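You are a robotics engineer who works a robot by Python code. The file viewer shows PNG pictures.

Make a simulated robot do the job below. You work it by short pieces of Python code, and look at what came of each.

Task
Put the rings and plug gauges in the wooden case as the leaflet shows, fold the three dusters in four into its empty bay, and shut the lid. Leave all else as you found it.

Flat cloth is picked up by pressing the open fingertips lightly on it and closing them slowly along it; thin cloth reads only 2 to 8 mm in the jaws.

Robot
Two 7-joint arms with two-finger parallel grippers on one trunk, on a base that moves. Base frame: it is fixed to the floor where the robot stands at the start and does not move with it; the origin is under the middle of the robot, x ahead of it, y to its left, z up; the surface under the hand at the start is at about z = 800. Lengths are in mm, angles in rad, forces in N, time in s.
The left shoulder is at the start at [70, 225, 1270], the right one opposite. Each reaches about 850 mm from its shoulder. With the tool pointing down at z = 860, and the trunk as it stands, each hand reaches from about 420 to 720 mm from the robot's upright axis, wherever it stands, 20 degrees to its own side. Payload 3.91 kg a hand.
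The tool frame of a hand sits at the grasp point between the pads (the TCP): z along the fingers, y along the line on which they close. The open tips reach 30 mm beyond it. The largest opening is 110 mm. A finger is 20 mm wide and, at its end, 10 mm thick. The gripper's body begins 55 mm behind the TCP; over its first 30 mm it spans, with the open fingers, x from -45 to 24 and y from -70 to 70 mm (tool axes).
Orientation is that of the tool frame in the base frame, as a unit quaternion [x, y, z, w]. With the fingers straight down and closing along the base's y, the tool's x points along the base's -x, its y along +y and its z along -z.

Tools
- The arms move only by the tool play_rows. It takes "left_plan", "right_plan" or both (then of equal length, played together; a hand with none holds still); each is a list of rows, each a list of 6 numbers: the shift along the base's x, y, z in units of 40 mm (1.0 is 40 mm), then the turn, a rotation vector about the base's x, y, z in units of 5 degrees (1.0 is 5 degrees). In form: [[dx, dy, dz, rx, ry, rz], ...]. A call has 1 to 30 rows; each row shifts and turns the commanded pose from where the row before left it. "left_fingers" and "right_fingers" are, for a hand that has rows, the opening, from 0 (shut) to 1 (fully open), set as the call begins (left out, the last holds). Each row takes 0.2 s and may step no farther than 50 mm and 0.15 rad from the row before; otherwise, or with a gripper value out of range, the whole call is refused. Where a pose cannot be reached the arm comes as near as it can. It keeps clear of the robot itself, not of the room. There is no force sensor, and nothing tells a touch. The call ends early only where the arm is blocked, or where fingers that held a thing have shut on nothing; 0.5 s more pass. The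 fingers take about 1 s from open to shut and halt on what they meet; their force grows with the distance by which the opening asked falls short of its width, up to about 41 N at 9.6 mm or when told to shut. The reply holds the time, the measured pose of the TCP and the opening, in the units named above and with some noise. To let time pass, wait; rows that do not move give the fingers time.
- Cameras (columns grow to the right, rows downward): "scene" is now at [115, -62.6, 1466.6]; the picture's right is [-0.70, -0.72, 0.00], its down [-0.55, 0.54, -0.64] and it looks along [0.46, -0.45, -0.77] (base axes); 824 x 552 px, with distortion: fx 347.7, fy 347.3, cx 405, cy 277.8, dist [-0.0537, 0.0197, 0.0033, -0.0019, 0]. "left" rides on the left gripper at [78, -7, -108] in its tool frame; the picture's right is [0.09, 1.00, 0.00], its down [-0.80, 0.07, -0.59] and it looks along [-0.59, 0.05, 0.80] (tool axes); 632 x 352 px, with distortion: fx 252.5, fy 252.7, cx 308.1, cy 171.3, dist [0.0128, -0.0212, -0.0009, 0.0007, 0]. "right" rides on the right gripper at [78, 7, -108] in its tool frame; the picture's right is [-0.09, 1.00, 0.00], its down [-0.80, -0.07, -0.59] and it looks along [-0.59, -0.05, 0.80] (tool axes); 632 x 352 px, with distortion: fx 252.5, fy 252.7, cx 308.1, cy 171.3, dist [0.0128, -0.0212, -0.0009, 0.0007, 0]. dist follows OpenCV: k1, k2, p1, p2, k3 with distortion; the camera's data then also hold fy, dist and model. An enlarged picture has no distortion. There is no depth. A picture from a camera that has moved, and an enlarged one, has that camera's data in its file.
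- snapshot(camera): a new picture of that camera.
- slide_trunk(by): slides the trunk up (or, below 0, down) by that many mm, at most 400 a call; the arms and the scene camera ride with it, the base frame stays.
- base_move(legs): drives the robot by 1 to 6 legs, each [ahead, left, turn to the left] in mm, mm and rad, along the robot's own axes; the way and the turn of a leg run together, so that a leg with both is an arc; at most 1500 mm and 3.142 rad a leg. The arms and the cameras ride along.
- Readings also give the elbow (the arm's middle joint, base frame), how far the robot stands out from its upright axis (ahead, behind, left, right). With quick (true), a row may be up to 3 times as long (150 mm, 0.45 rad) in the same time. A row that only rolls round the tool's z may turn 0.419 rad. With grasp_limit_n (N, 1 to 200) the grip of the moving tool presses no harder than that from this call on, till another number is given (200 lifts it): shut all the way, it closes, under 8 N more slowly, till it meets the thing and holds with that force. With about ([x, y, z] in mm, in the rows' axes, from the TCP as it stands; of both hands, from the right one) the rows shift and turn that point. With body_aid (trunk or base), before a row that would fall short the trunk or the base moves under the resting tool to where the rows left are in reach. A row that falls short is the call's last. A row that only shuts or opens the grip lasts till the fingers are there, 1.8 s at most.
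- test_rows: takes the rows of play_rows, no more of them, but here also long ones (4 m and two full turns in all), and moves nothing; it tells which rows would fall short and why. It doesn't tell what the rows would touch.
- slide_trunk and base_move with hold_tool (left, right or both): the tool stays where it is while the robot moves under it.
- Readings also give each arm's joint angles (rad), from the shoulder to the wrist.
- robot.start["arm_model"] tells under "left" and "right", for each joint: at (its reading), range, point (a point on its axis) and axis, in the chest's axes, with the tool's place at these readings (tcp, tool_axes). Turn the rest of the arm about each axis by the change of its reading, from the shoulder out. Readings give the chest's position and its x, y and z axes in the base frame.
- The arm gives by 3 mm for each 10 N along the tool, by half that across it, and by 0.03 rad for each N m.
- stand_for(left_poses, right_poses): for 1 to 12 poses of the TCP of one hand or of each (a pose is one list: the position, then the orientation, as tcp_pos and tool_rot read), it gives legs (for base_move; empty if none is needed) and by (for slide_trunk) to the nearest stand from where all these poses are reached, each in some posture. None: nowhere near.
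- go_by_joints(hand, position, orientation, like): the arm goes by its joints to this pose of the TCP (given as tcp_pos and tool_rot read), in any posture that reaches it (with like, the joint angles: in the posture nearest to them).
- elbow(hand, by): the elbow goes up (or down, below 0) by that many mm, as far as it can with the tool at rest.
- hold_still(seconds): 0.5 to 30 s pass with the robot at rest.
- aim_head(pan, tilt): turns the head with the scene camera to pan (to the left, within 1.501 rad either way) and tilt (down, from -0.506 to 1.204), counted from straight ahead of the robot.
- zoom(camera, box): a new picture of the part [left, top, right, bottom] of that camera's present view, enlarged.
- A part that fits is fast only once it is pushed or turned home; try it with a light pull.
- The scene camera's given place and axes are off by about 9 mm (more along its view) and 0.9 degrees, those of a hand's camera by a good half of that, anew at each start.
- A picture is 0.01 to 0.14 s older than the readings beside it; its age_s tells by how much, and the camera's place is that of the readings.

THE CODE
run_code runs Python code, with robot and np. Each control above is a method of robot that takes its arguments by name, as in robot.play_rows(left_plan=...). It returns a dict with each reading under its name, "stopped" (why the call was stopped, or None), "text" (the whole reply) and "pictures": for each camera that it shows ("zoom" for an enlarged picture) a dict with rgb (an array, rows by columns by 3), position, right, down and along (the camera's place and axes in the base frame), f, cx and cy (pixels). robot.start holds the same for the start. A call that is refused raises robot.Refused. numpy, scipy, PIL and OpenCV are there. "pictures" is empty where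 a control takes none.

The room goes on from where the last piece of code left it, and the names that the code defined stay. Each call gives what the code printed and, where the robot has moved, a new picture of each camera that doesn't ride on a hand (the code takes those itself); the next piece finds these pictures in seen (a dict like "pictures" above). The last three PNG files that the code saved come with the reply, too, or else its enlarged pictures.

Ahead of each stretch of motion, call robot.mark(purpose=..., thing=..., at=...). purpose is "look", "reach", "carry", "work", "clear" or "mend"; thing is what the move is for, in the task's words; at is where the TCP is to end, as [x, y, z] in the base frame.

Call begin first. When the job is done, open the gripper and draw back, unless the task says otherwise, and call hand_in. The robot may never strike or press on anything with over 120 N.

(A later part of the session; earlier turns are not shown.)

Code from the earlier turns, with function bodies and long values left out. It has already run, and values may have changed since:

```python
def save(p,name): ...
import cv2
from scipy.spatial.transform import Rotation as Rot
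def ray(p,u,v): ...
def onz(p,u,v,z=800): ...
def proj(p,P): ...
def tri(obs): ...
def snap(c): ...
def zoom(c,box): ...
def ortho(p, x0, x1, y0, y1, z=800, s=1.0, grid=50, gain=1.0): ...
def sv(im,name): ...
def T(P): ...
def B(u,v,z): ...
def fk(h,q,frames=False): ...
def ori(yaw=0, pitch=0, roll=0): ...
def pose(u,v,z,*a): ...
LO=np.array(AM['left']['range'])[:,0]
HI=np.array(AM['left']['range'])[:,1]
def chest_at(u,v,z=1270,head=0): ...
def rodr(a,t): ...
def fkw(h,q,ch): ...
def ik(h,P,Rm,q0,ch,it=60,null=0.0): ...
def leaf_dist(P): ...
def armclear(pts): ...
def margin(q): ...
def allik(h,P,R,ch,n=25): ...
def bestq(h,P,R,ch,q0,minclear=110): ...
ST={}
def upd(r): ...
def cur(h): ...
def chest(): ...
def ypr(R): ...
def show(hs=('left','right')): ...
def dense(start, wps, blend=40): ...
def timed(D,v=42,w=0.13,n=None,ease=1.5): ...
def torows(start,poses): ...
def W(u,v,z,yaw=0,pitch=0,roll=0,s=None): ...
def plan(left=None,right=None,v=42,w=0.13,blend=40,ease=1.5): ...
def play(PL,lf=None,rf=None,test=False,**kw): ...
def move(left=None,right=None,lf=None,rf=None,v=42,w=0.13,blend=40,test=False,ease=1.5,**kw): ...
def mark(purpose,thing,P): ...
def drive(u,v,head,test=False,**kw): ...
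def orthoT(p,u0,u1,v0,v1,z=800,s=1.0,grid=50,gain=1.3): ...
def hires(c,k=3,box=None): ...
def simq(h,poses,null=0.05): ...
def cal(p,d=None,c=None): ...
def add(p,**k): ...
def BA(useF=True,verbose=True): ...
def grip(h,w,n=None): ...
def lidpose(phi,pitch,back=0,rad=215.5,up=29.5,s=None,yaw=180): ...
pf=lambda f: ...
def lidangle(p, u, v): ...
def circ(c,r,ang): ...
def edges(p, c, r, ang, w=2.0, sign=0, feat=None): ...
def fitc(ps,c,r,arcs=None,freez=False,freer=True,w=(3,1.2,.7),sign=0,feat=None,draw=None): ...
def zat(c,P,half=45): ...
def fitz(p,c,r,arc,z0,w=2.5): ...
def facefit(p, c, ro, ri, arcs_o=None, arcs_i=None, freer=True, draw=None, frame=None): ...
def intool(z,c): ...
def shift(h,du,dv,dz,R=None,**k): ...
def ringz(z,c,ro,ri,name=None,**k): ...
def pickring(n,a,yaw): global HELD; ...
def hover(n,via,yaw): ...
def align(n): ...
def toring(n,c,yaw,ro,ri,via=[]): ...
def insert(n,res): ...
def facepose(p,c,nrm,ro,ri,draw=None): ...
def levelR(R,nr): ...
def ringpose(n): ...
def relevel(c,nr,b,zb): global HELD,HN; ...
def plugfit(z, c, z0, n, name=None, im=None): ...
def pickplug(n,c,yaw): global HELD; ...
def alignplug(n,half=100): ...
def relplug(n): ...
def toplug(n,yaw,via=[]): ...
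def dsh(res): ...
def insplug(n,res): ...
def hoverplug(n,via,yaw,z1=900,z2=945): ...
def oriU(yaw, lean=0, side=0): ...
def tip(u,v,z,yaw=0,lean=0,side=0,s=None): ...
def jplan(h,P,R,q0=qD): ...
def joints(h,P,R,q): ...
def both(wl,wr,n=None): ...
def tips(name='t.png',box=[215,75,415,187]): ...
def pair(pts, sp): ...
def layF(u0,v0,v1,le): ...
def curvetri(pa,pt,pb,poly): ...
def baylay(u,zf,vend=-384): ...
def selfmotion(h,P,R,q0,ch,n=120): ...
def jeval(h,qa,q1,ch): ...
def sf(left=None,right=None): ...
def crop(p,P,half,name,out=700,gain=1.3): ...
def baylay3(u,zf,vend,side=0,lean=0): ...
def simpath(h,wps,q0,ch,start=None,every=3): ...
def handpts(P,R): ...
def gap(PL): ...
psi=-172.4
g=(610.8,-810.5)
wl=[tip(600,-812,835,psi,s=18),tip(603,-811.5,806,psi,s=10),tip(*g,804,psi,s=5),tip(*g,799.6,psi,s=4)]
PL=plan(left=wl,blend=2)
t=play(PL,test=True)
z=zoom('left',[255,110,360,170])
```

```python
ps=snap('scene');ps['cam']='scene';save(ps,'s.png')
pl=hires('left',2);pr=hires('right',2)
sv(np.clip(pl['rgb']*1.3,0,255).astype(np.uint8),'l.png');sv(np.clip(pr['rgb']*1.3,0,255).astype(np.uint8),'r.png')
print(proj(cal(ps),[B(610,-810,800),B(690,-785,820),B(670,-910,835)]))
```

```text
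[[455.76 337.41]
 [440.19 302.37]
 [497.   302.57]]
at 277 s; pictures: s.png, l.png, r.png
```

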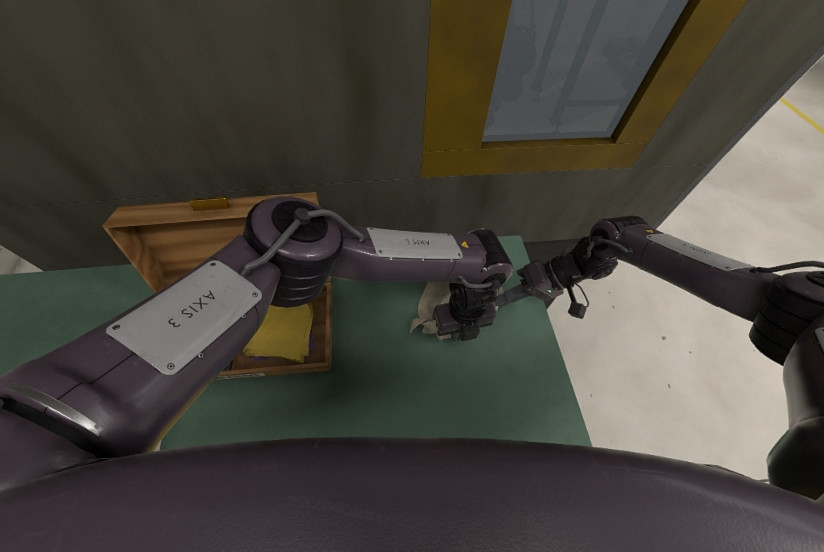

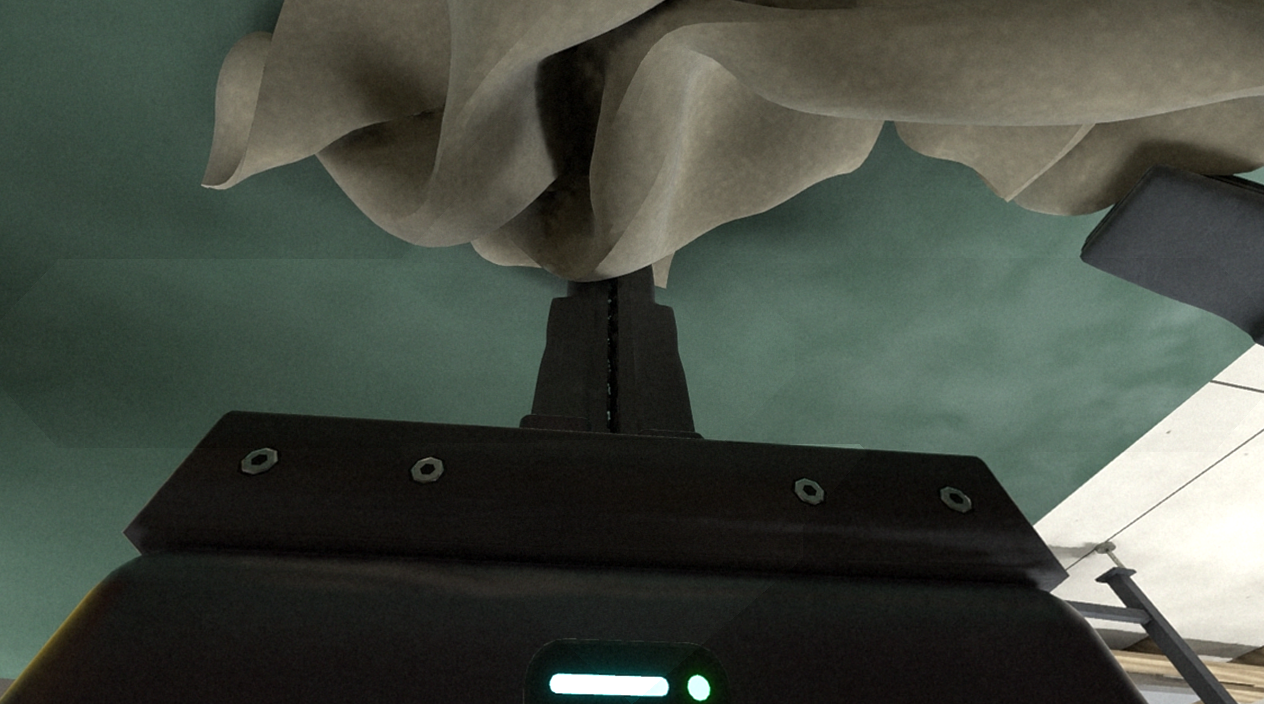

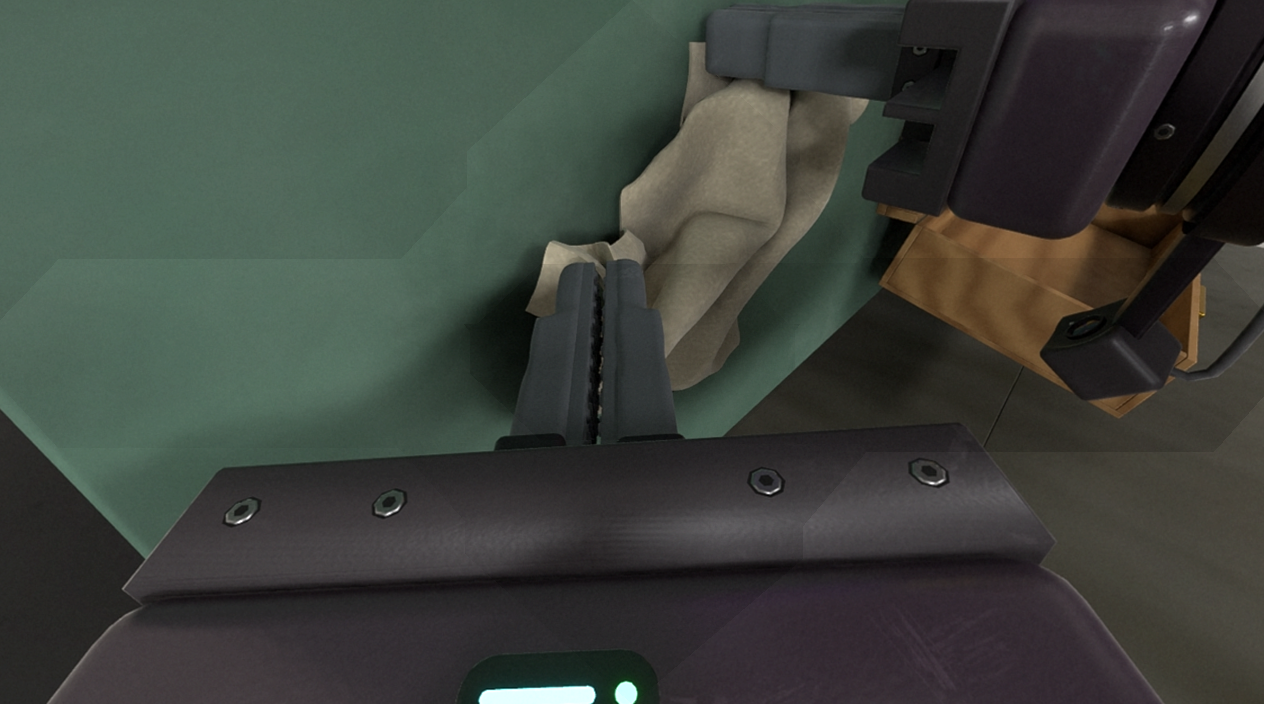

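```python
z=zoom('right',[320,0,425,59]);sv(np.clip(z['rgb']*1.4,0,255).astype(np.uint8),'a.png')
z=zoom('left',[255,115,360,174]);sv(np.clip(z['rgb']*2.0,0,255).astype(np.uint8),'b.png')
```

```text
at 277 s; pictures: a.png, b.png
```

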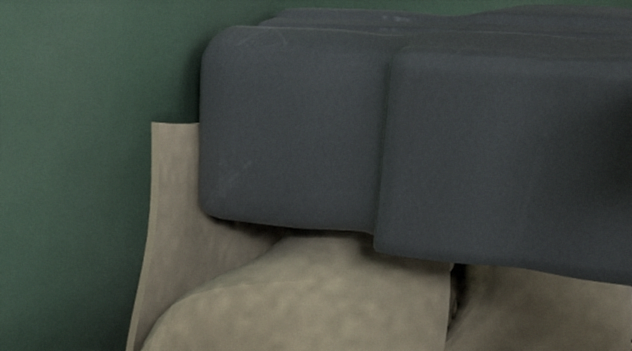

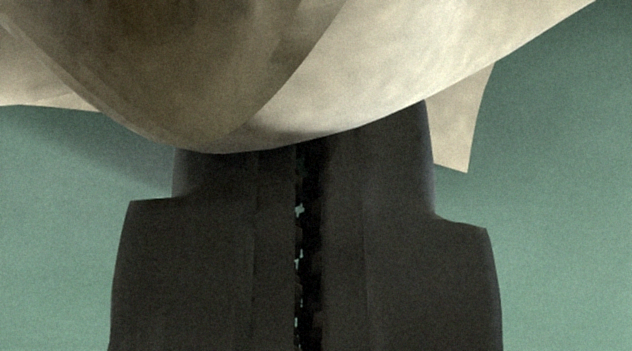

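```python
wp=[tip(600,-806,848,-172.4,s=14)]
print(move(left=wp,test=True))
mark('work','beige duster (lift the second corner)',wp[0][0])
r=move(left=wp,lf=0,grasp_limit_n=12)
show()
pl=hires('left',2);pr=hires('right',2)
sv(np.clip(pl['rgb']*1.3,0,255).astype(np.uint8),'l.png');sv(np.clip(pr['rgb']*1.3,0,255).astype(np.uint8),'r.png')
```

```text
test 5 rows: every row is in reach
every row is in reach
left uvz [ 599.5 -805.3  876.9] ypr [-172.4    0.2    0.2] open 0.7 q [ 1.34 -0.2  -1.96  1.14 -1.16 -0.06  0.04] elbow [ 562. -540. 1257.]
right uvz [ 670.2 -931.3  855. ] ypr [ 3.7  3.5 45.8] open 1.8 q [ 1.06  0.79 -1.65  1.04 -0.88  0.7   1.66] elbow [  419. -1100.  1218.]
t 278.3 stopped None chest [ 203.3 -654.1 1329.6] head -6.2
at 278 s; pictures: scene, l.png, r.png
```

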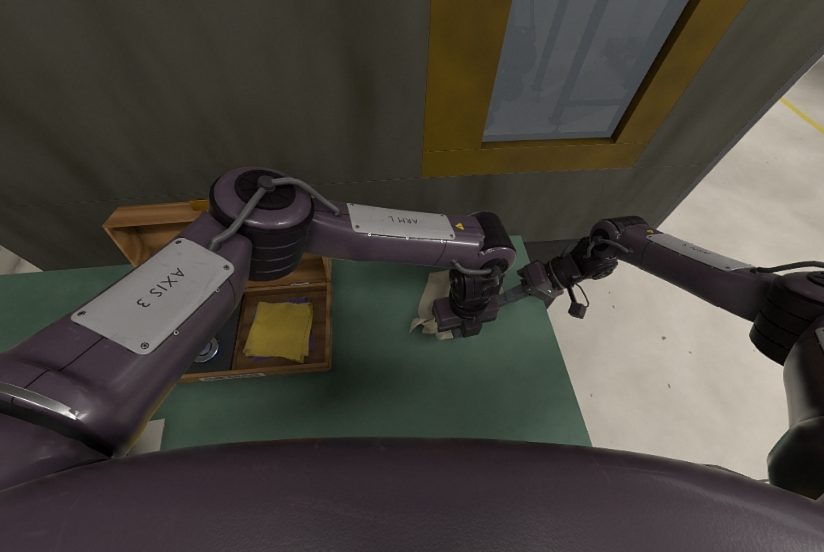

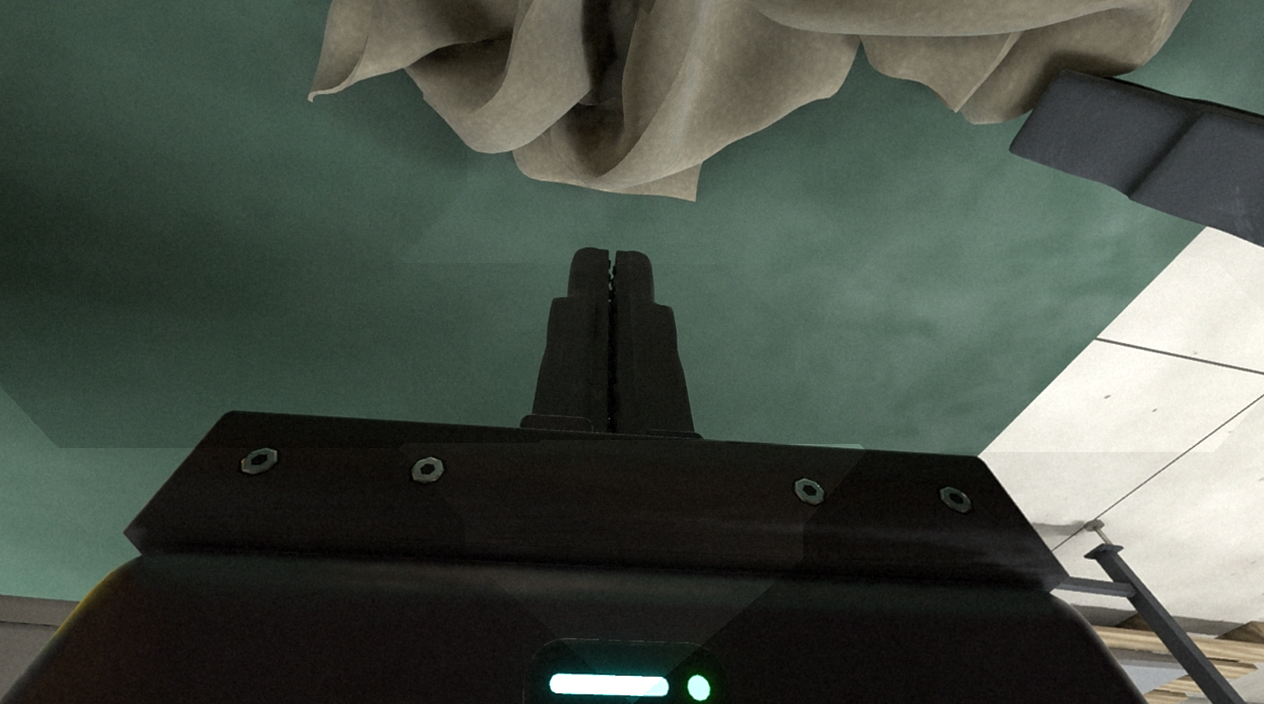

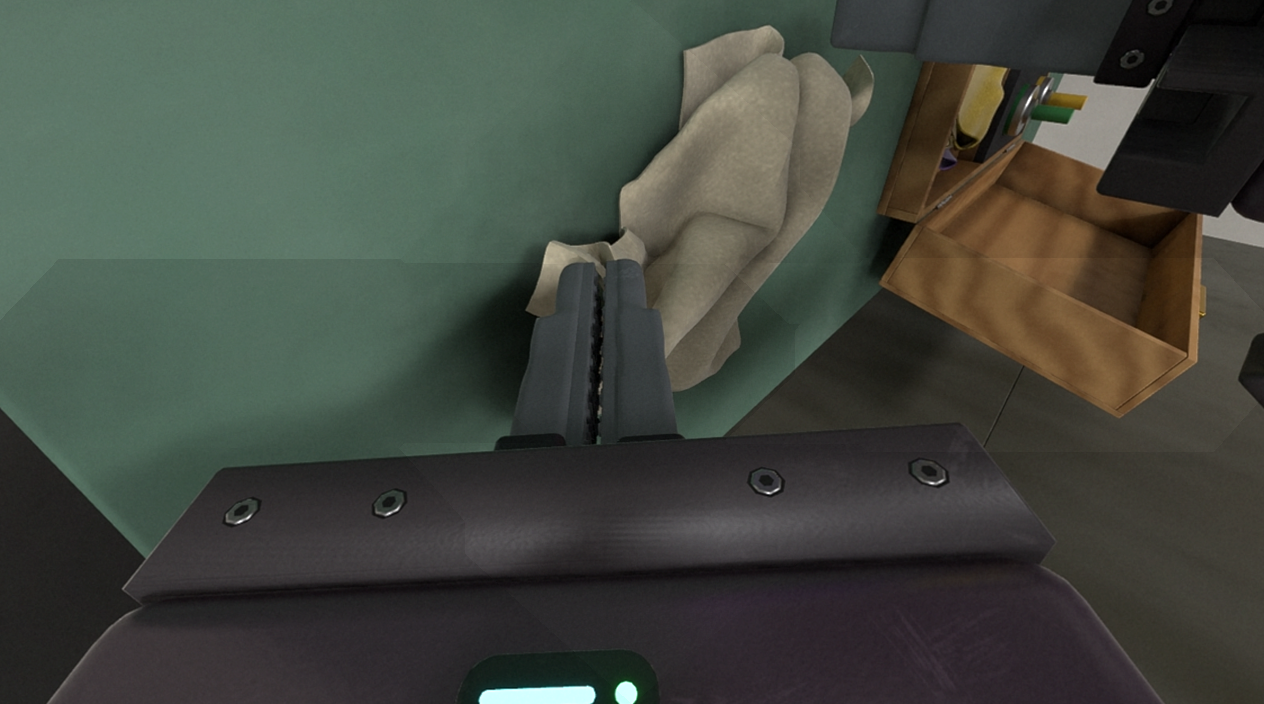

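```python
wp=[tip(700,-902,885,5,0,46,s=20),tip(750,-885,925,5,0,46,s=20)]
PL=plan(right=wp);print(gap(PL));t=play(PL,test=True)
if 'every row' in t:
    mark('mend','beige duster (roll the fold off its second corner)',wp[-1][0])
    r=play(PL);show()
    pl=hires('left',2);pr=hires('right',2)
    sv(np.clip(pl['rgb']*1.3,0,255).astype(np.uint8),'l.png');sv(np.clip(pr['rgb']*1.3,0,255).astype(np.uint8),'r.png')
```

```text
53.26237776557794
test 8 rows: every row is in reach
left uvz [ 599.4 -805.6  876.7] ypr [-172.4    0.2    0.2] open 0.7 q [ 1.34 -0.2  -1.96  1.14 -1.16 -0.06  0.04] elbow [ 562. -542. 1257.]
right uvz [ 750.7 -906.2  945.8] ypr [ 3.8  3.5 45.8] open 1.8 q [ 1.3   0.64 -1.71  0.91 -1.01  0.79  1.74] elbow [  469. -1070.  1259.]
t 280.3 stopped None chest [ 203.8 -654.  1329.5] head -6.2
at 281 s; pictures: scene, l.png, r.png
```

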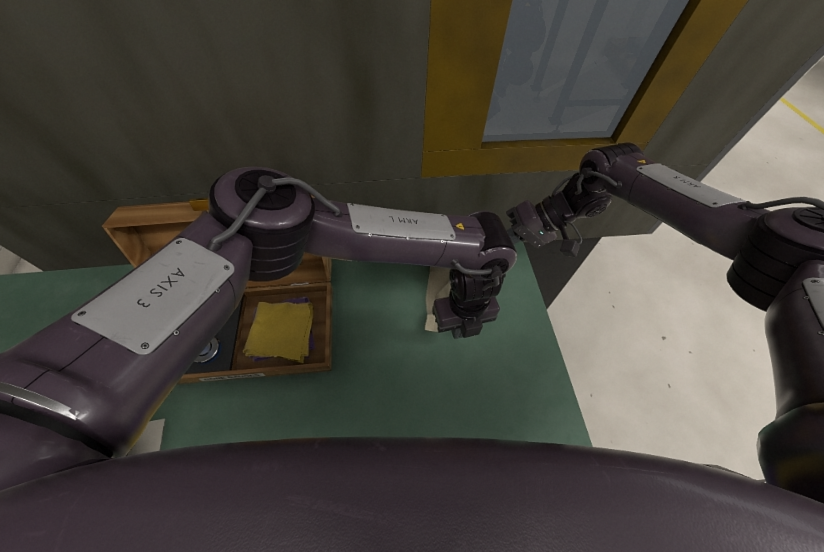

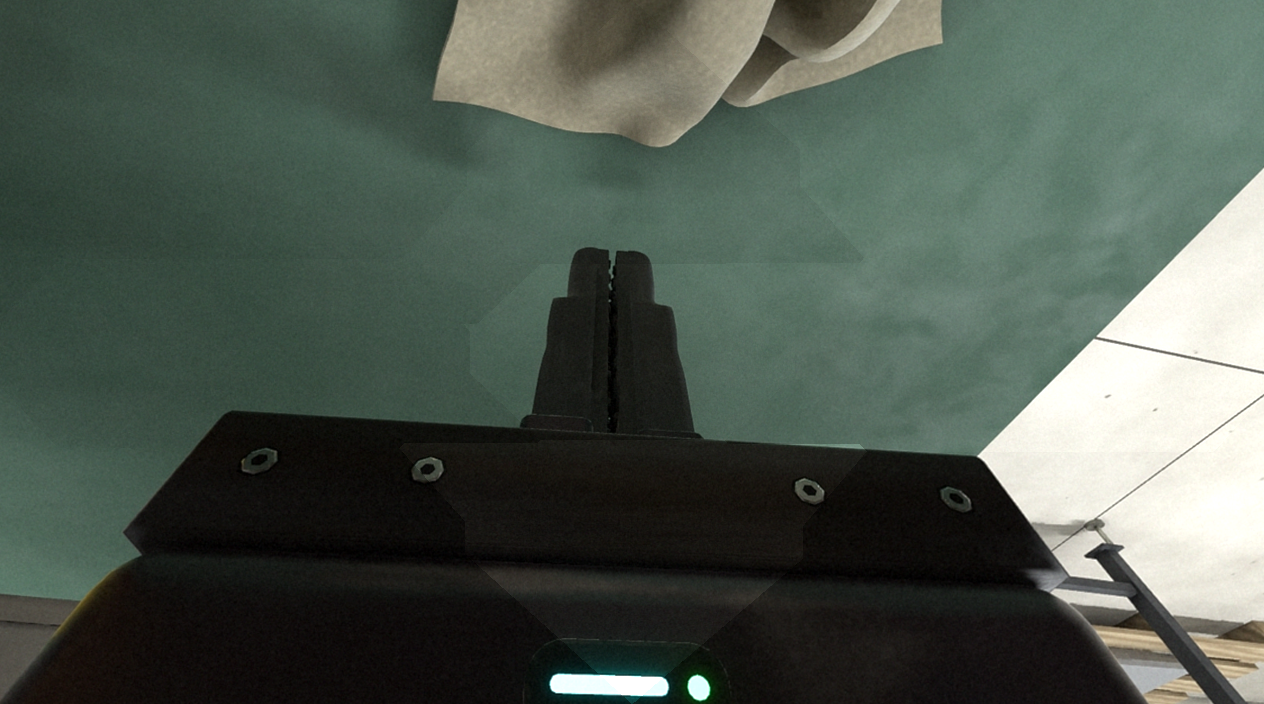

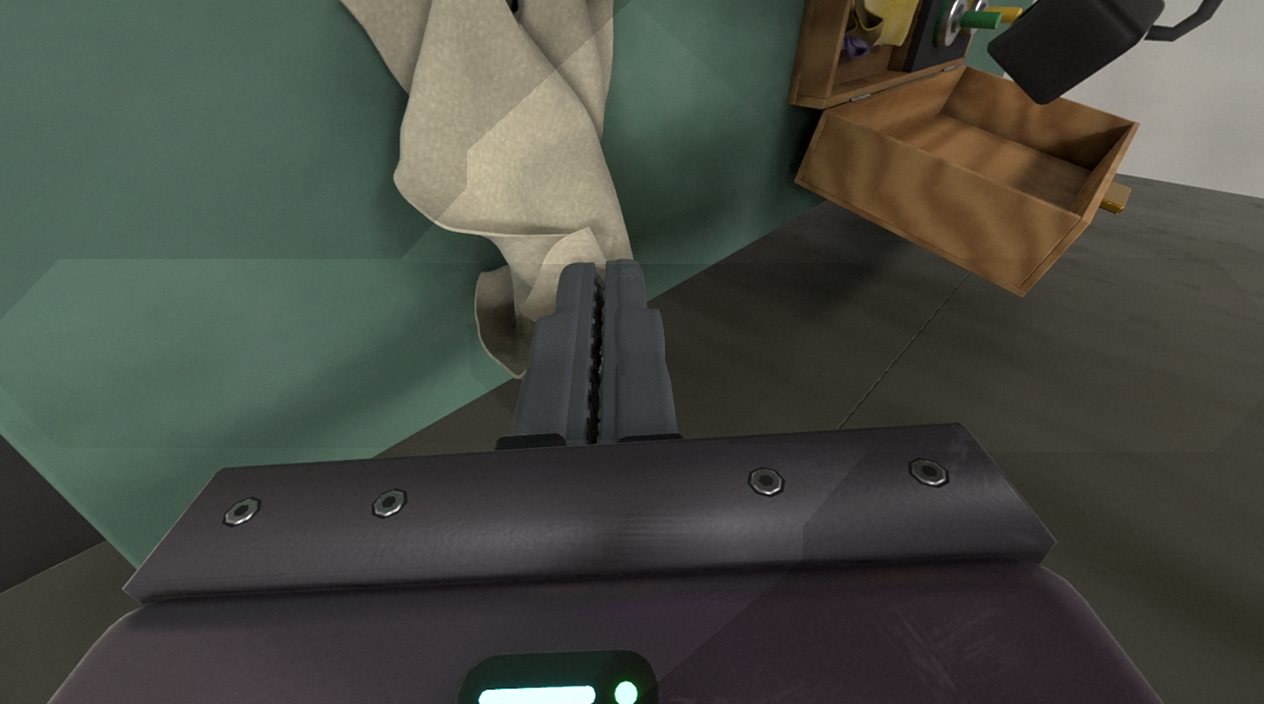

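```python
c=cal(pl)
for n,(x,y) in dict(C2=(942,42),C2e=(940,0),nose2=(740,106),nose=(660,146),C3=(435,98),e3=(458,0)).items(): print(n,T(onz(c,x,y,801)).round(1))
c=cal(pr)
for n,(x,y) in dict(a=(342,0),b=(410,92),d=(395,178),e=(612,0),f=(520,376),g=(478,275)).items(): print(n,T(onz(c,x,y,801)).round(1))
pl0=snap('left');pl0['cam']='left';pr0=snap('right');pr0['cam']='right'
a=orthoT(cal(pl0),560,860,-980,-700,801,2.4,20);b=orthoT(cal(pr0),560,860,-980,-700,801,2.4,20)
print(type(a))
sv(np.hstack([np.asarray(a),np.asarray(b)]),'o.png')
save(zoom('scene',[400,210,580,350]),'s.png')
```

```text
C2 [ 678.9 -894.1  801. ]
C2e [ 688.4 -886.9  801. ]
nose2 [ 647.5 -839.5  801. ]
nose [ 629.2 -817.1  801. ]
C3 [ 627.5 -741.2  801. ]
e3 [ 656.2 -747.4  801. ]
a [ 680.2 -891.6  801. ]
b [ 712.1 -873.5  801. ]
d [ 744.3 -888.5  801. ]
e [ 682.3 -753.7  801. ]
f [ 884.8 -839.3  801. ]
g [ 803.8 -856.9  801. ]
<class 'numpy.ndarray'>
at 281 s; pictures: o.png, s.png
```

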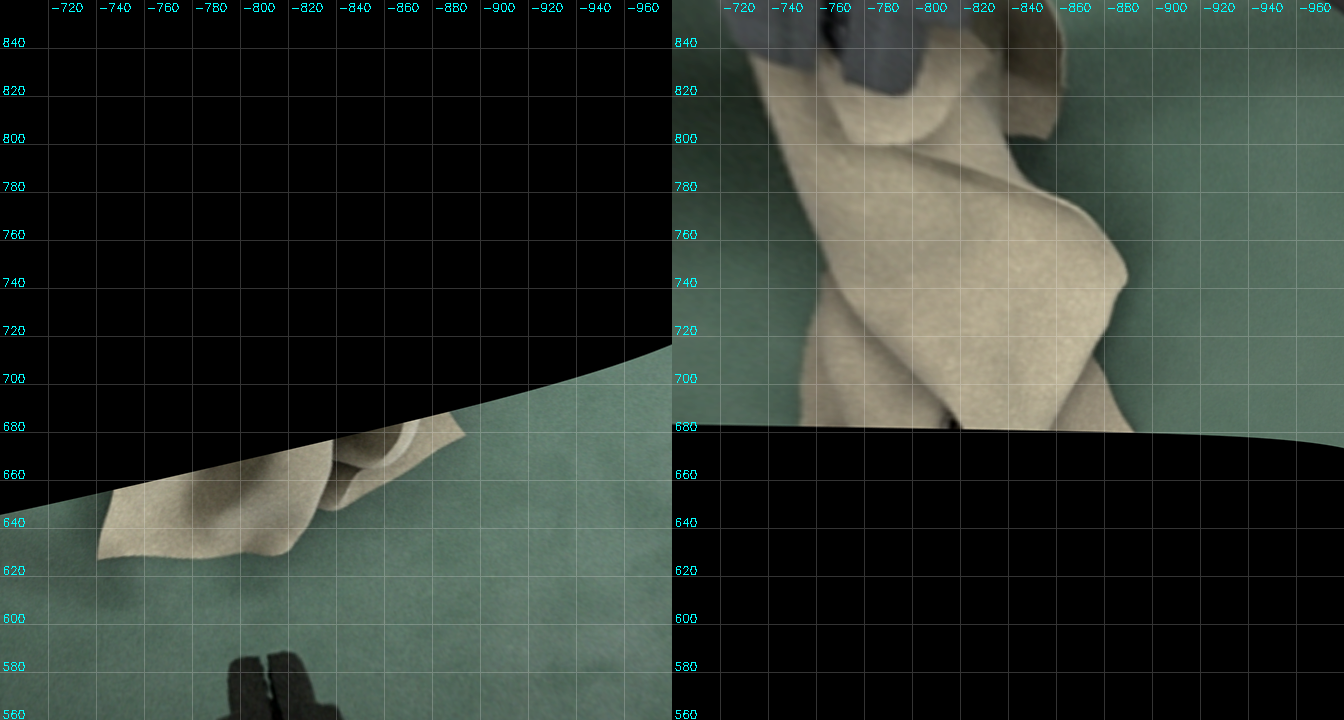

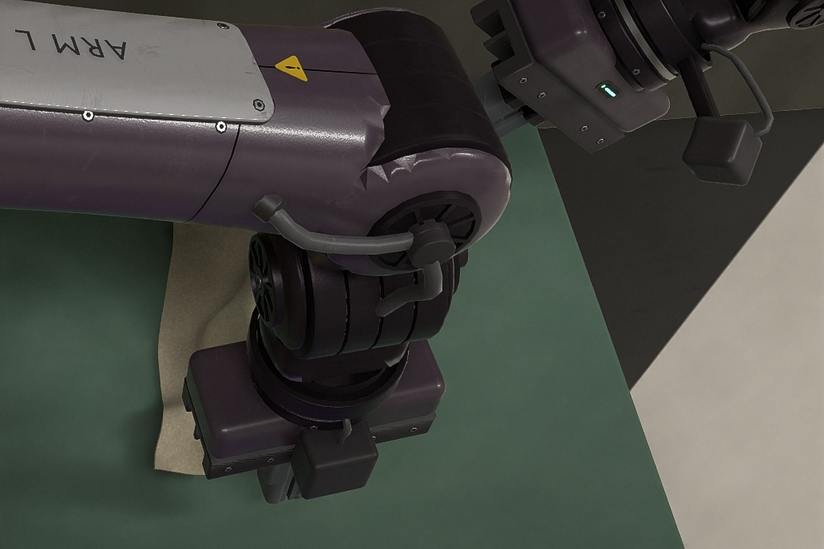

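```python
wr=[tip(735,-885,1020,35,0,46),tip(670,-870,1165,90,0,42)]
wl=[tip(600,-740,890,-140,0,-15),tip(650,-670,950,-90,0,-50)]
PL=plan(left=wl,right=wr,v=30);print(gap(PL));t=play(PL,test=True)
ch=chest()
print(ch)
q=simpath('right',wr,ST['right_joint angles'],ch)
q=simpath('left',wl+[tip(660,-820,925,-90,0,-55)],ST['left_joint angles'],ch)
print(LO,HI)
```

```text
73.26273463279495
test 15 rows: every row is in reach
(array([  33.6, -684.2, 1329.5]), array([[ 0.94,  0.35,  0.  ],
       [-0.35,  0.94, -0.  ],
       [-0.  ,  0.  ,  1.  ]]))
     [ 749. -906.  954.] [1.31, 0.64, -1.72, 0.91, -1.02, 0.81, 1.7] 0 [  471. -1070.  1262.]
     [ 738. -907. 1022.] [1.45, 0.8, -1.74, 1.17, -1.02, 0.78, 1.47] 0 [  447. -1104.  1300.]
     [ 716. -902. 1084.] [1.61, 0.91, -1.76, 1.4, -1.05, 0.76, 1.21] 0 [  422. -1127.  1332.]
     [ 690. -895. 1143.] [1.77, 1.0, -1.79, 1.58, -1.1, 0.76, 0.94] 0 [  396. -1141.  1361.]
     [ 670. -890. 1187.] [1.91, 1.06, -1.81, 1.69, -1.13, 0.78, 0.74] 0 [  377. -1148.  1380.]
right worst 0.0 margin 0.34
     [ 599. -800.  880.] [1.29, -0.16, -1.88, 1.14, -1.2, -0.13, 0.02] 0 [ 565. -529. 1243.]
     [ 600. -754.  906.] [1.31, 0.17, -1.8, 1.51, -1.1, -0.2, 0.36] 0 [ 583. -432. 1248.]
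     [ 610. -715.  929.] [1.23, 0.47, -1.66, 1.7, -1.0, -0.17, 0.51] 0 [ 564. -343. 1235.]
     [ 629. -682.  948.] [1.08, 0.71, -1.49, 1.76, -0.88, -0.03, 0.61] 0 [ 524. -276. 1218.]
     [ 647. -656.  966.] [0.9, 0.88, -1.33, 1.79, -0.73, 0.12, 0.77] 0 [ 480. -234. 1205.]
     [ 656. -732.  954.] [0.86, 0.66, -1.3, 1.65, -0.68, 0.06, 0.77] 0 [ 501. -287. 1169.]
     [ 660. -795.  942.] [0.83, 0.46, -1.29, 1.49, -0.65, 0.03, 0.73] 0 [ 512. -339. 1146.]
left worst 0.0 margin 0.24
[-1.15 -0.4  -2.57  0.03 -1.47 -2.01 -3.  ] [2.97 2.57 2.57 2.51 1.47 2.01 3.  ]
at 281 s; pictures: scene
```

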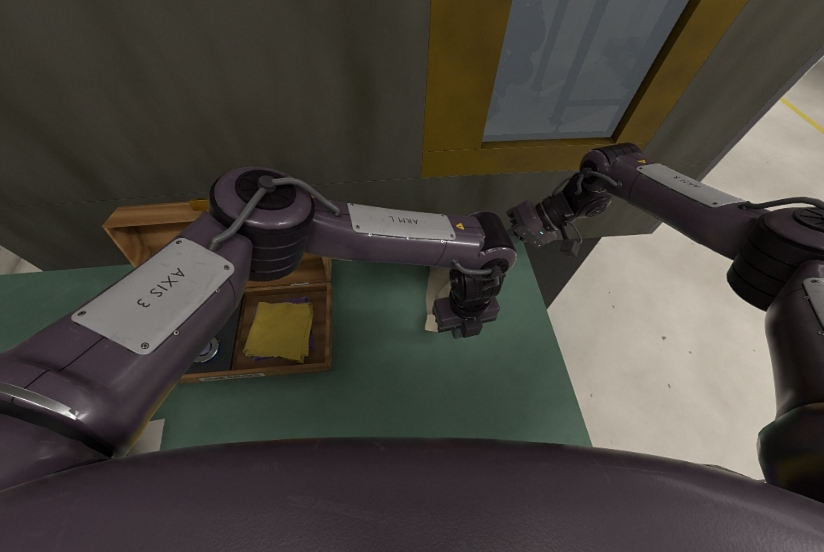

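```python
wl=[tip(603,-745,890,-140,0,-15),tip(650,-705,950,-90,0,-45)]
PL=plan(left=wl,right=wr,v=28);print(gap(PL));t=play(PL,test=True)
if 'every row' in t:
    mark('mend','beige duster (hang it to free a neighbouring corner)',wr[-1][0])
    r=play(PL,lf=60);show()
    pl=hires('left',2);pr=hires('right',2)
    sv(np.clip(pl['rgb']*1.3,0,255).astype(np.uint8),'l.png');sv(np.clip(pr['rgb']*1.3,0,255).astype(np.uint8),'r.png')
```

```text
72.65736435202321
test 15 rows: every row is in reach
left uvz [ 650.1 -682.8  971.1] ypr [-90.   45.   -0.1] open 59.8 q [ 1.04  0.8  -1.46  1.8  -0.72  0.05  0.91] elbow [ 503. -253. 1221.]
right uvz [ 669.1 -890.1 1187.6] ypr [89.7 42.6  0.4] open 1.8 q [ 1.85  1.07 -1.73  1.7  -1.17  0.76  0.73] elbow [  374. -1150.  1372.]
t 284.1 stopped None chest [ 203.1 -652.5 1330.1] head -6.2
at 288 s; pictures: scene, l.png, r.png
```

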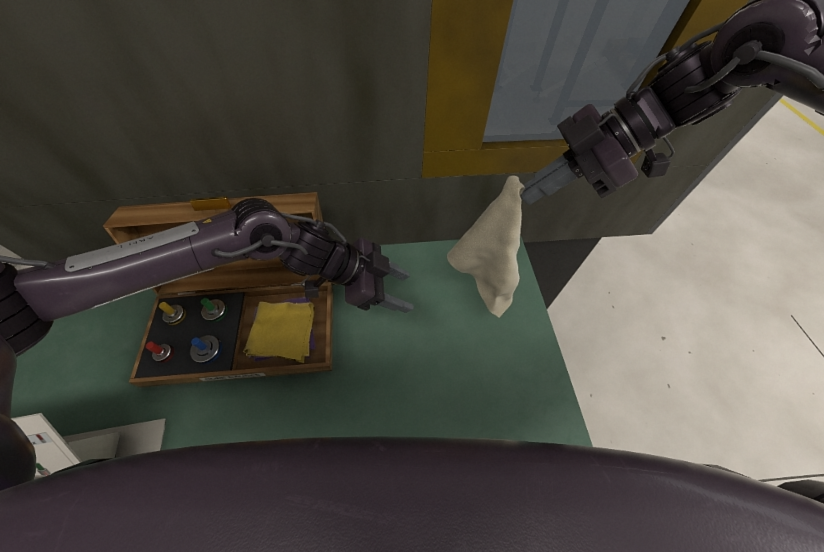

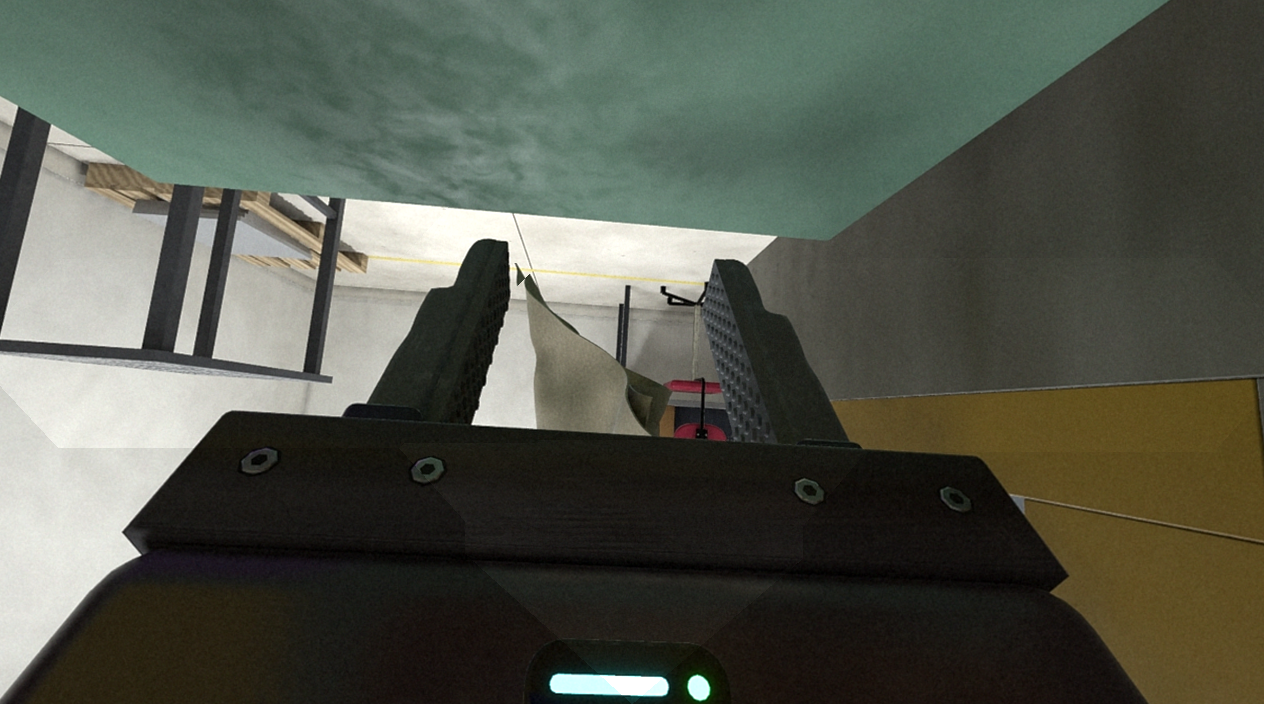

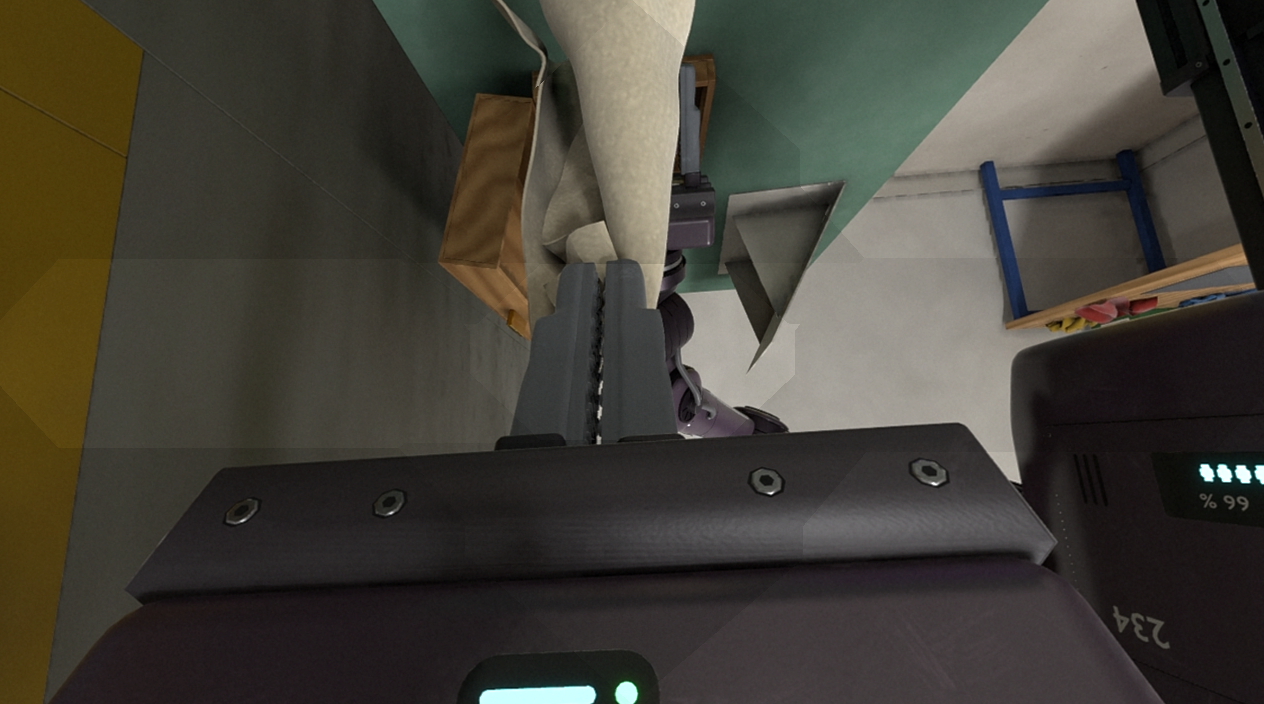

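```python
zs=zoom('scene',[370,165,610,325]);zs['cam']='scene'
zl=zoom('left',[210,115,390,215]);zl['cam']='left'
zr=zoom('right',[190,0,430,134]);zr['cam']='right'
save(zs,'s.png');sv(np.clip(zl['rgb']*1.5,0,255).astype(np.uint8),'l.png');save(zr,'r.png')
```

```text
at 288 s; pictures: s.png, l.png, r.png
```

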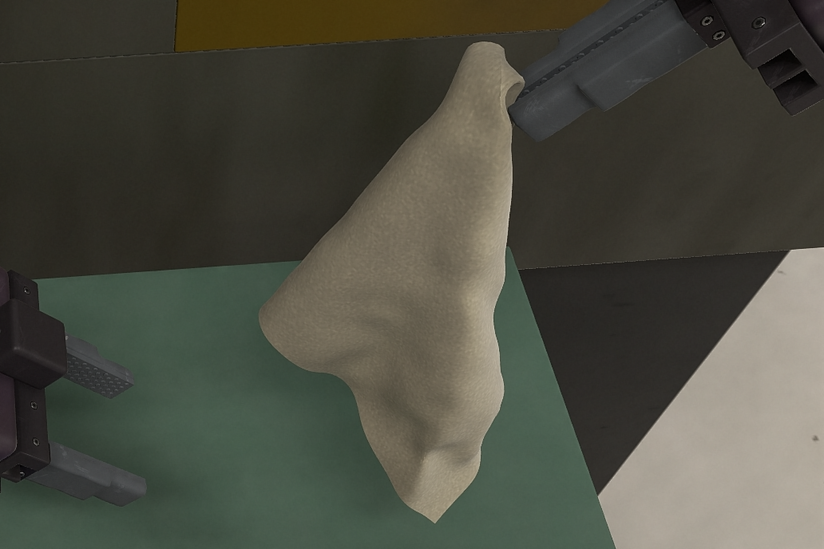

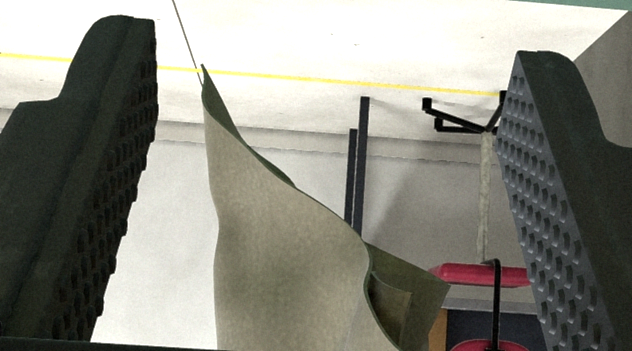

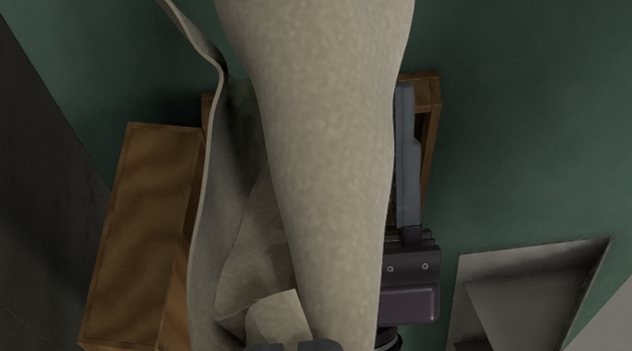

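```python
X,e=tri([(cal(zs),435,521),(cal(zl),202,65)]);print('C3',T(X).round(),e)
def rayv(p,x,y,vs):
    o,d=ray(p,x,y);o=T(o);d=T(d);return [(o+d*(v-o[1])/d[1]).round() for v in vs]
print('a',rayv(cal(zl),450,283,[-800,-850,-900,-950]))
print('b',rayv(cal(zl),412,293,[-780,-800,-850,-900]))
print('lobe',rayv(cal(zl),367,255,[-740,-760,-780,-800]))
print('lobe s',rayv(cal(zs),260,320,[-750,-760,-770,-780,-790]))
print('top s',rayv(cal(zs),485,45,[-840,-850,-860]))
print('redge',rayv(cal(zr),155,0,[-950,-930,-910,-890,-870]))
print('redge2',rayv(cal(zr),222,75,[-950,-930,-910,-890,-870]))
print('corner r',rayv(cal(zr),297,290,[-900,-890,-880,-870,-860]))
p0=snap('right');sv(np.clip(p0['rgb']*1.3,0,255).astype(np.uint8),'r0.png')
z=zoom('left',[270,175,376,234]);z['cam']='left';zl2=z;sv(np.clip(z['rgb']*2.2,0,255).astype(np.uint8),'l.png')
z=zoom('right',[240,80,370,153]);sv(np.clip(z['rgb']*1.4,0,255).astype(np.uint8),'r.png')
```

```text
C3 [ 607. -884.  896.] [0.14 0.14]
a [array([ 690., -800.,  977.]), array([ 699., -850.,  974.]), array([ 709., -900.,  971.]), array([ 718., -950.,  968.])]
b [array([ 677., -780.,  981.]), array([ 680., -800.,  980.]), array([ 687., -850.,  978.]), array([ 694., -900.,  976.])]
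lobe [array([ 661., -740.,  976.]), array([ 663., -760.,  974.]), array([ 665., -780.,  972.]), array([ 666., -800.,  971.])]
lobe s [array([ 595., -750., 1134.]), array([ 626., -760., 1089.]), array([ 657., -770., 1045.]), array([ 689., -780., 1000.]), array([ 720., -790.,  956.])]
top s [array([ 661., -840., 1213.]), array([ 680., -850., 1196.]), array([ 700., -860., 1178.])]
redge [array([ 679., -950., 1140.]), array([ 685., -930., 1119.]), array([ 691., -910., 1098.]), array([ 696., -890., 1077.]), array([ 702., -870., 1056.])]
redge2 [array([ 671., -950., 1152.]), array([ 674., -930., 1135.]), array([ 678., -910., 1117.]), array([ 681., -890., 1099.]), array([ 685., -870., 1081.])]
corner r [array([ 666., -900., 1158.]), array([ 667., -890., 1153.]), array([ 667., -880., 1148.]), array([ 668., -870., 1143.]), array([ 668., -860., 1139.])]
at 288 s; pictures: r0.png, l.png, r.png
```

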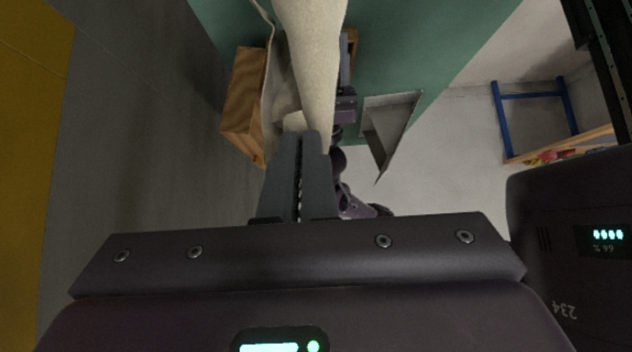

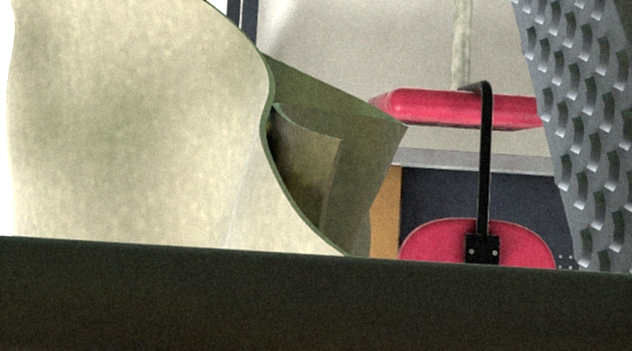

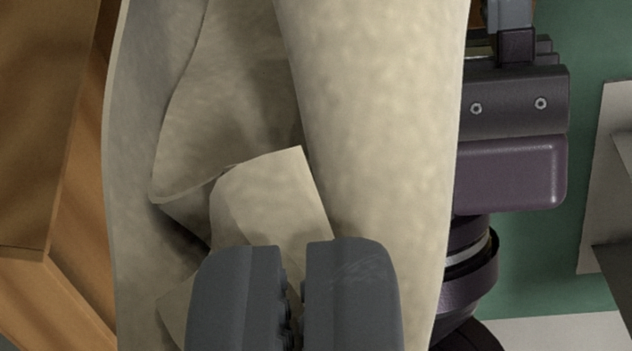

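```python
P0,R0=cur('right');tip0=P0+R0.apply([0,0,30])
def rotv(R,deg): return Rot.from_euler('z',deg,degrees=True)*R
def tipR(u,v,z,R,s=None): return (B(u,v,z)-R.apply([0,0,30]),R,s)
ch=chest()
for th,(u,v) in ((-90,(670,-860)),(-135,(670,-860)),(-135,(700,-850)),(-170,(680,-880)),(135,(670,-860)),(170,(670,-860))):
    w=[tipR(670+(u-670)*f,-870+(v+870)*f,1165,rotv(R0,th*f)) for f in(.25,.5,.75,1)]
    print(th,u,v);q=simpath('right',w,ST['right_joint angles'],ch,every=0);print(q.round(2),T(fkw('right',q,ch)[2][3]).round())
    move(right=w,test=True)
```

```text
-90 670 -860
right worst 0.0 margin 0.14
[ 2.03  0.98 -1.79  2.37 -1.28 -0.41  2.83] [  387. -1134.  1408.]
test 14 rows: every row is in reach
-135 670 -860
right worst 213.9 margin 0.0
[ 1.65  0.93 -1.49  2.05 -1.47 -0.56  3.  ] [  415. -1128.  1348.]
test 20 rows: right hand would fall short: row 15, 16, 17, 18, 19 (row 15: joint 5, 7 at its end (1 is at the shoulder); short by 4.0 mm and 0.14 rad; another posture of the arm reaches the last pose; with body_aid the robot looks for a place from which the rows are in reach)
-135 700 -850
right worst 203.0 margin 0.0
[ 1.76  0.75 -1.6   1.85 -1.47 -0.48  3.  ] [  455. -1092.  1374.]
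test 20 rows: right hand would fall short: row 15, 16, 17, 18, 19 (row 15: joint 5, 7 at its end (1 is at the shoulder); short by 4.0 mm and 0.105 rad; another posture of the arm reaches the last pose; with body_aid the robot looks for a place from which the rows are in reach)
-170 680 -880
right worst 302.2 margin 0.0
[-0.2   0.8  -0.19  2.31  0.08 -2.01  1.66] [  201. -1090.  1120.]
test 25 rows: right hand would fall short: row 15, 16, 17, 18, 19, 20, 21, 22, 23, 24 (row 15: joint 5, 7 at its end (1 is at the shoulder); short by 3.0 mm and 0.07 rad; another posture of the arm reaches the last pose; with body_aid the robot looks for a place from which the rows are in reach)
135 670 -860
right worst 198.5 margin 0.0
[ 2.29 -0.18 -2.57  1.41 -1.47  1.03 -1.58] [ 484. -841. 1510.]
test 20 rows: right hand would fall short: row 7, 8, 9, 10, 11, 12, 13, 14, 15, 16, 17, 18, 19 (row 7: joint 3 at its end (1 is at the shoulder); short by 1.0 mm and 0.07 rad; no clear posture reaches the last pose from here; it does with the base 200.0 mm ahead and 0.0 to the left; it does with the tool turned by [0.262, -0.454, 0.0] rad about the base axes; with body_aid the robot looks for a place from which the rows are in reach)
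170 670 -860
right worst 197.8 margin 0.0
[ 2.34 -0.32 -2.57  1.44 -1.47  0.83 -2.02] [ 471. -798. 1513.]
test 25 rows: right hand would fall short: row 7, 8, 9, 10, 11, 12, 13, 14, 15, 16, 17, 18, 19, 20, 21, 22, 23, 24 (row 7: joint 3 at its end (1 is at the shoulder); short by 1.0 mm and 0.052 rad; the last pose is in reach with the trunk moved by 100.0 mm; with body_aid the robot looks for a place from which the rows are in reach)
at 288 s; pictures: scene
```

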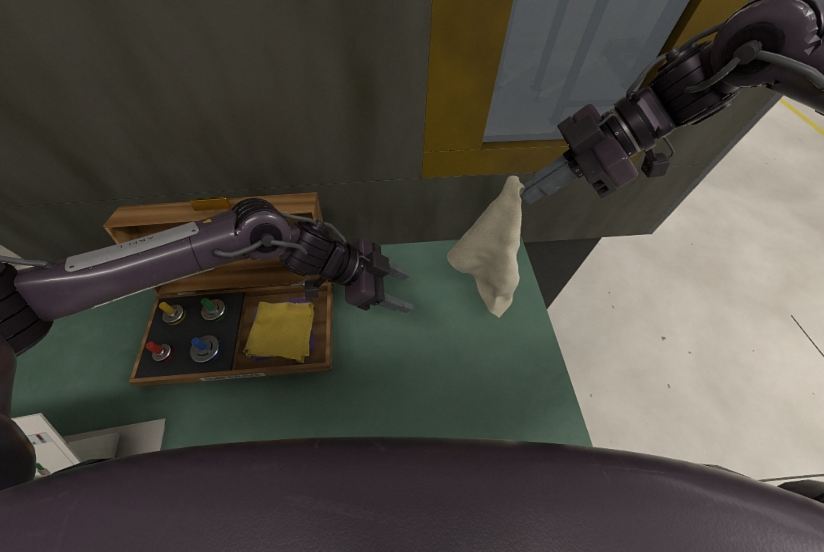

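```python
w=[tip(670,-868,1165,90+180*f,0,42+10*f) for f in(.25,.5,.75,1)]
q=simpath('right',w,ST['right_joint angles'],ch,every=4)
PL=plan(right=w,w=0.145);print(gap(PL));t=play(PL,test=True)
if 'every row' in t:
    mark('mend','beige duster (turn its corners toward the left hand)',w[-1][0])
    r=play(PL);show()
```

```text
[ 669. -890. 1188.] [1.9, 1.06, -1.8, 1.69, -1.13, 0.78, 0.69] 0 [  376. -1147.  1378.]
     [ 670. -889. 1187.] [1.89, 1.07, -1.8, 1.69, -1.11, 0.8, 0.15] 0 [  374. -1149.  1376.]
     [ 670. -889. 1186.] [1.86, 1.08, -1.78, 1.69, -1.09, 0.81, -0.42] 0 [  372. -1150.  1372.]
     [ 670. -890. 1185.] [1.84, 1.09, -1.76, 1.68, -1.08, 0.83, -0.98] 0 [  370. -1152.  1368.]
     [ 670. -891. 1185.] [1.81, 1.1, -1.75, 1.67, -1.07, 0.84, -1.55] 0 [  368. -1153.  1364.]
     [ 670. -891. 1184.] [1.81, 1.11, -1.77, 1.67, -1.03, 0.87, -2.1] 0 [  365. -1155.  1362.]
right worst 0.0 margin 0.33
224.2961834826683
test 24 rows: every row is in reach
left uvz [ 650.  -682.7  970.9] ypr [-90.1  44.9   0.1] open 59.8 q [ 1.04  0.8  -1.46  1.8  -0.72  0.05  0.91] elbow [ 504. -253. 1220.]
right uvz [ 671.1 -890.7 1182.7] ypr [-90.  -52.2  -0.4] open 1.8 q [ 2.1   1.09 -2.17  1.72 -0.74  0.96 -2.26] elbow [  356. -1153.  1398.]
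t 293.4 stopped None chest [ 203.2 -652.5 1329.2] head -6.2
at 294 s; pictures: scene
```

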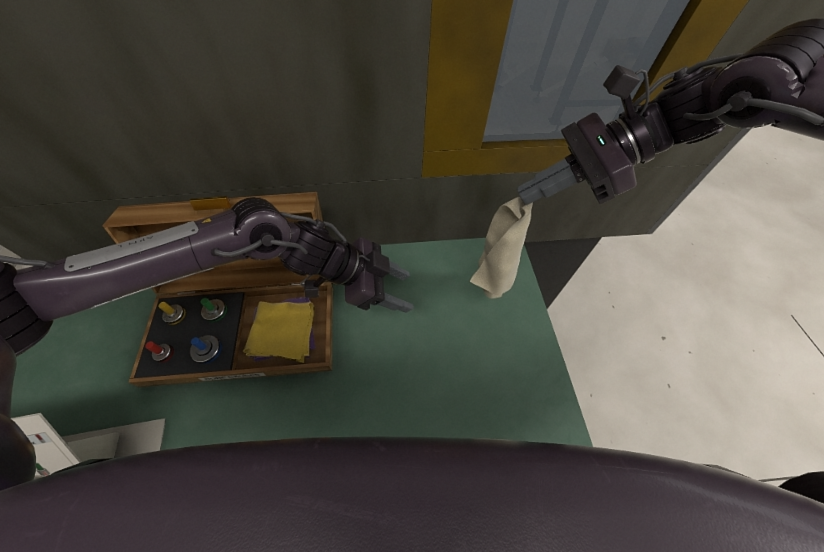

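```python
zs=zoom('scene',[370,175,610,335]);zs['cam']='scene'
zl=zoom('left',[190,95,410,217]);zl['cam']='left'
pr=hires('right',2)
save(zs,'s.png');sv(np.clip(zl['rgb']*1.5,0,255).astype(np.uint8),'l.png');save(pr,'r.png')
```

```text
at 296 s; pictures: s.png, l.png, r.png
```

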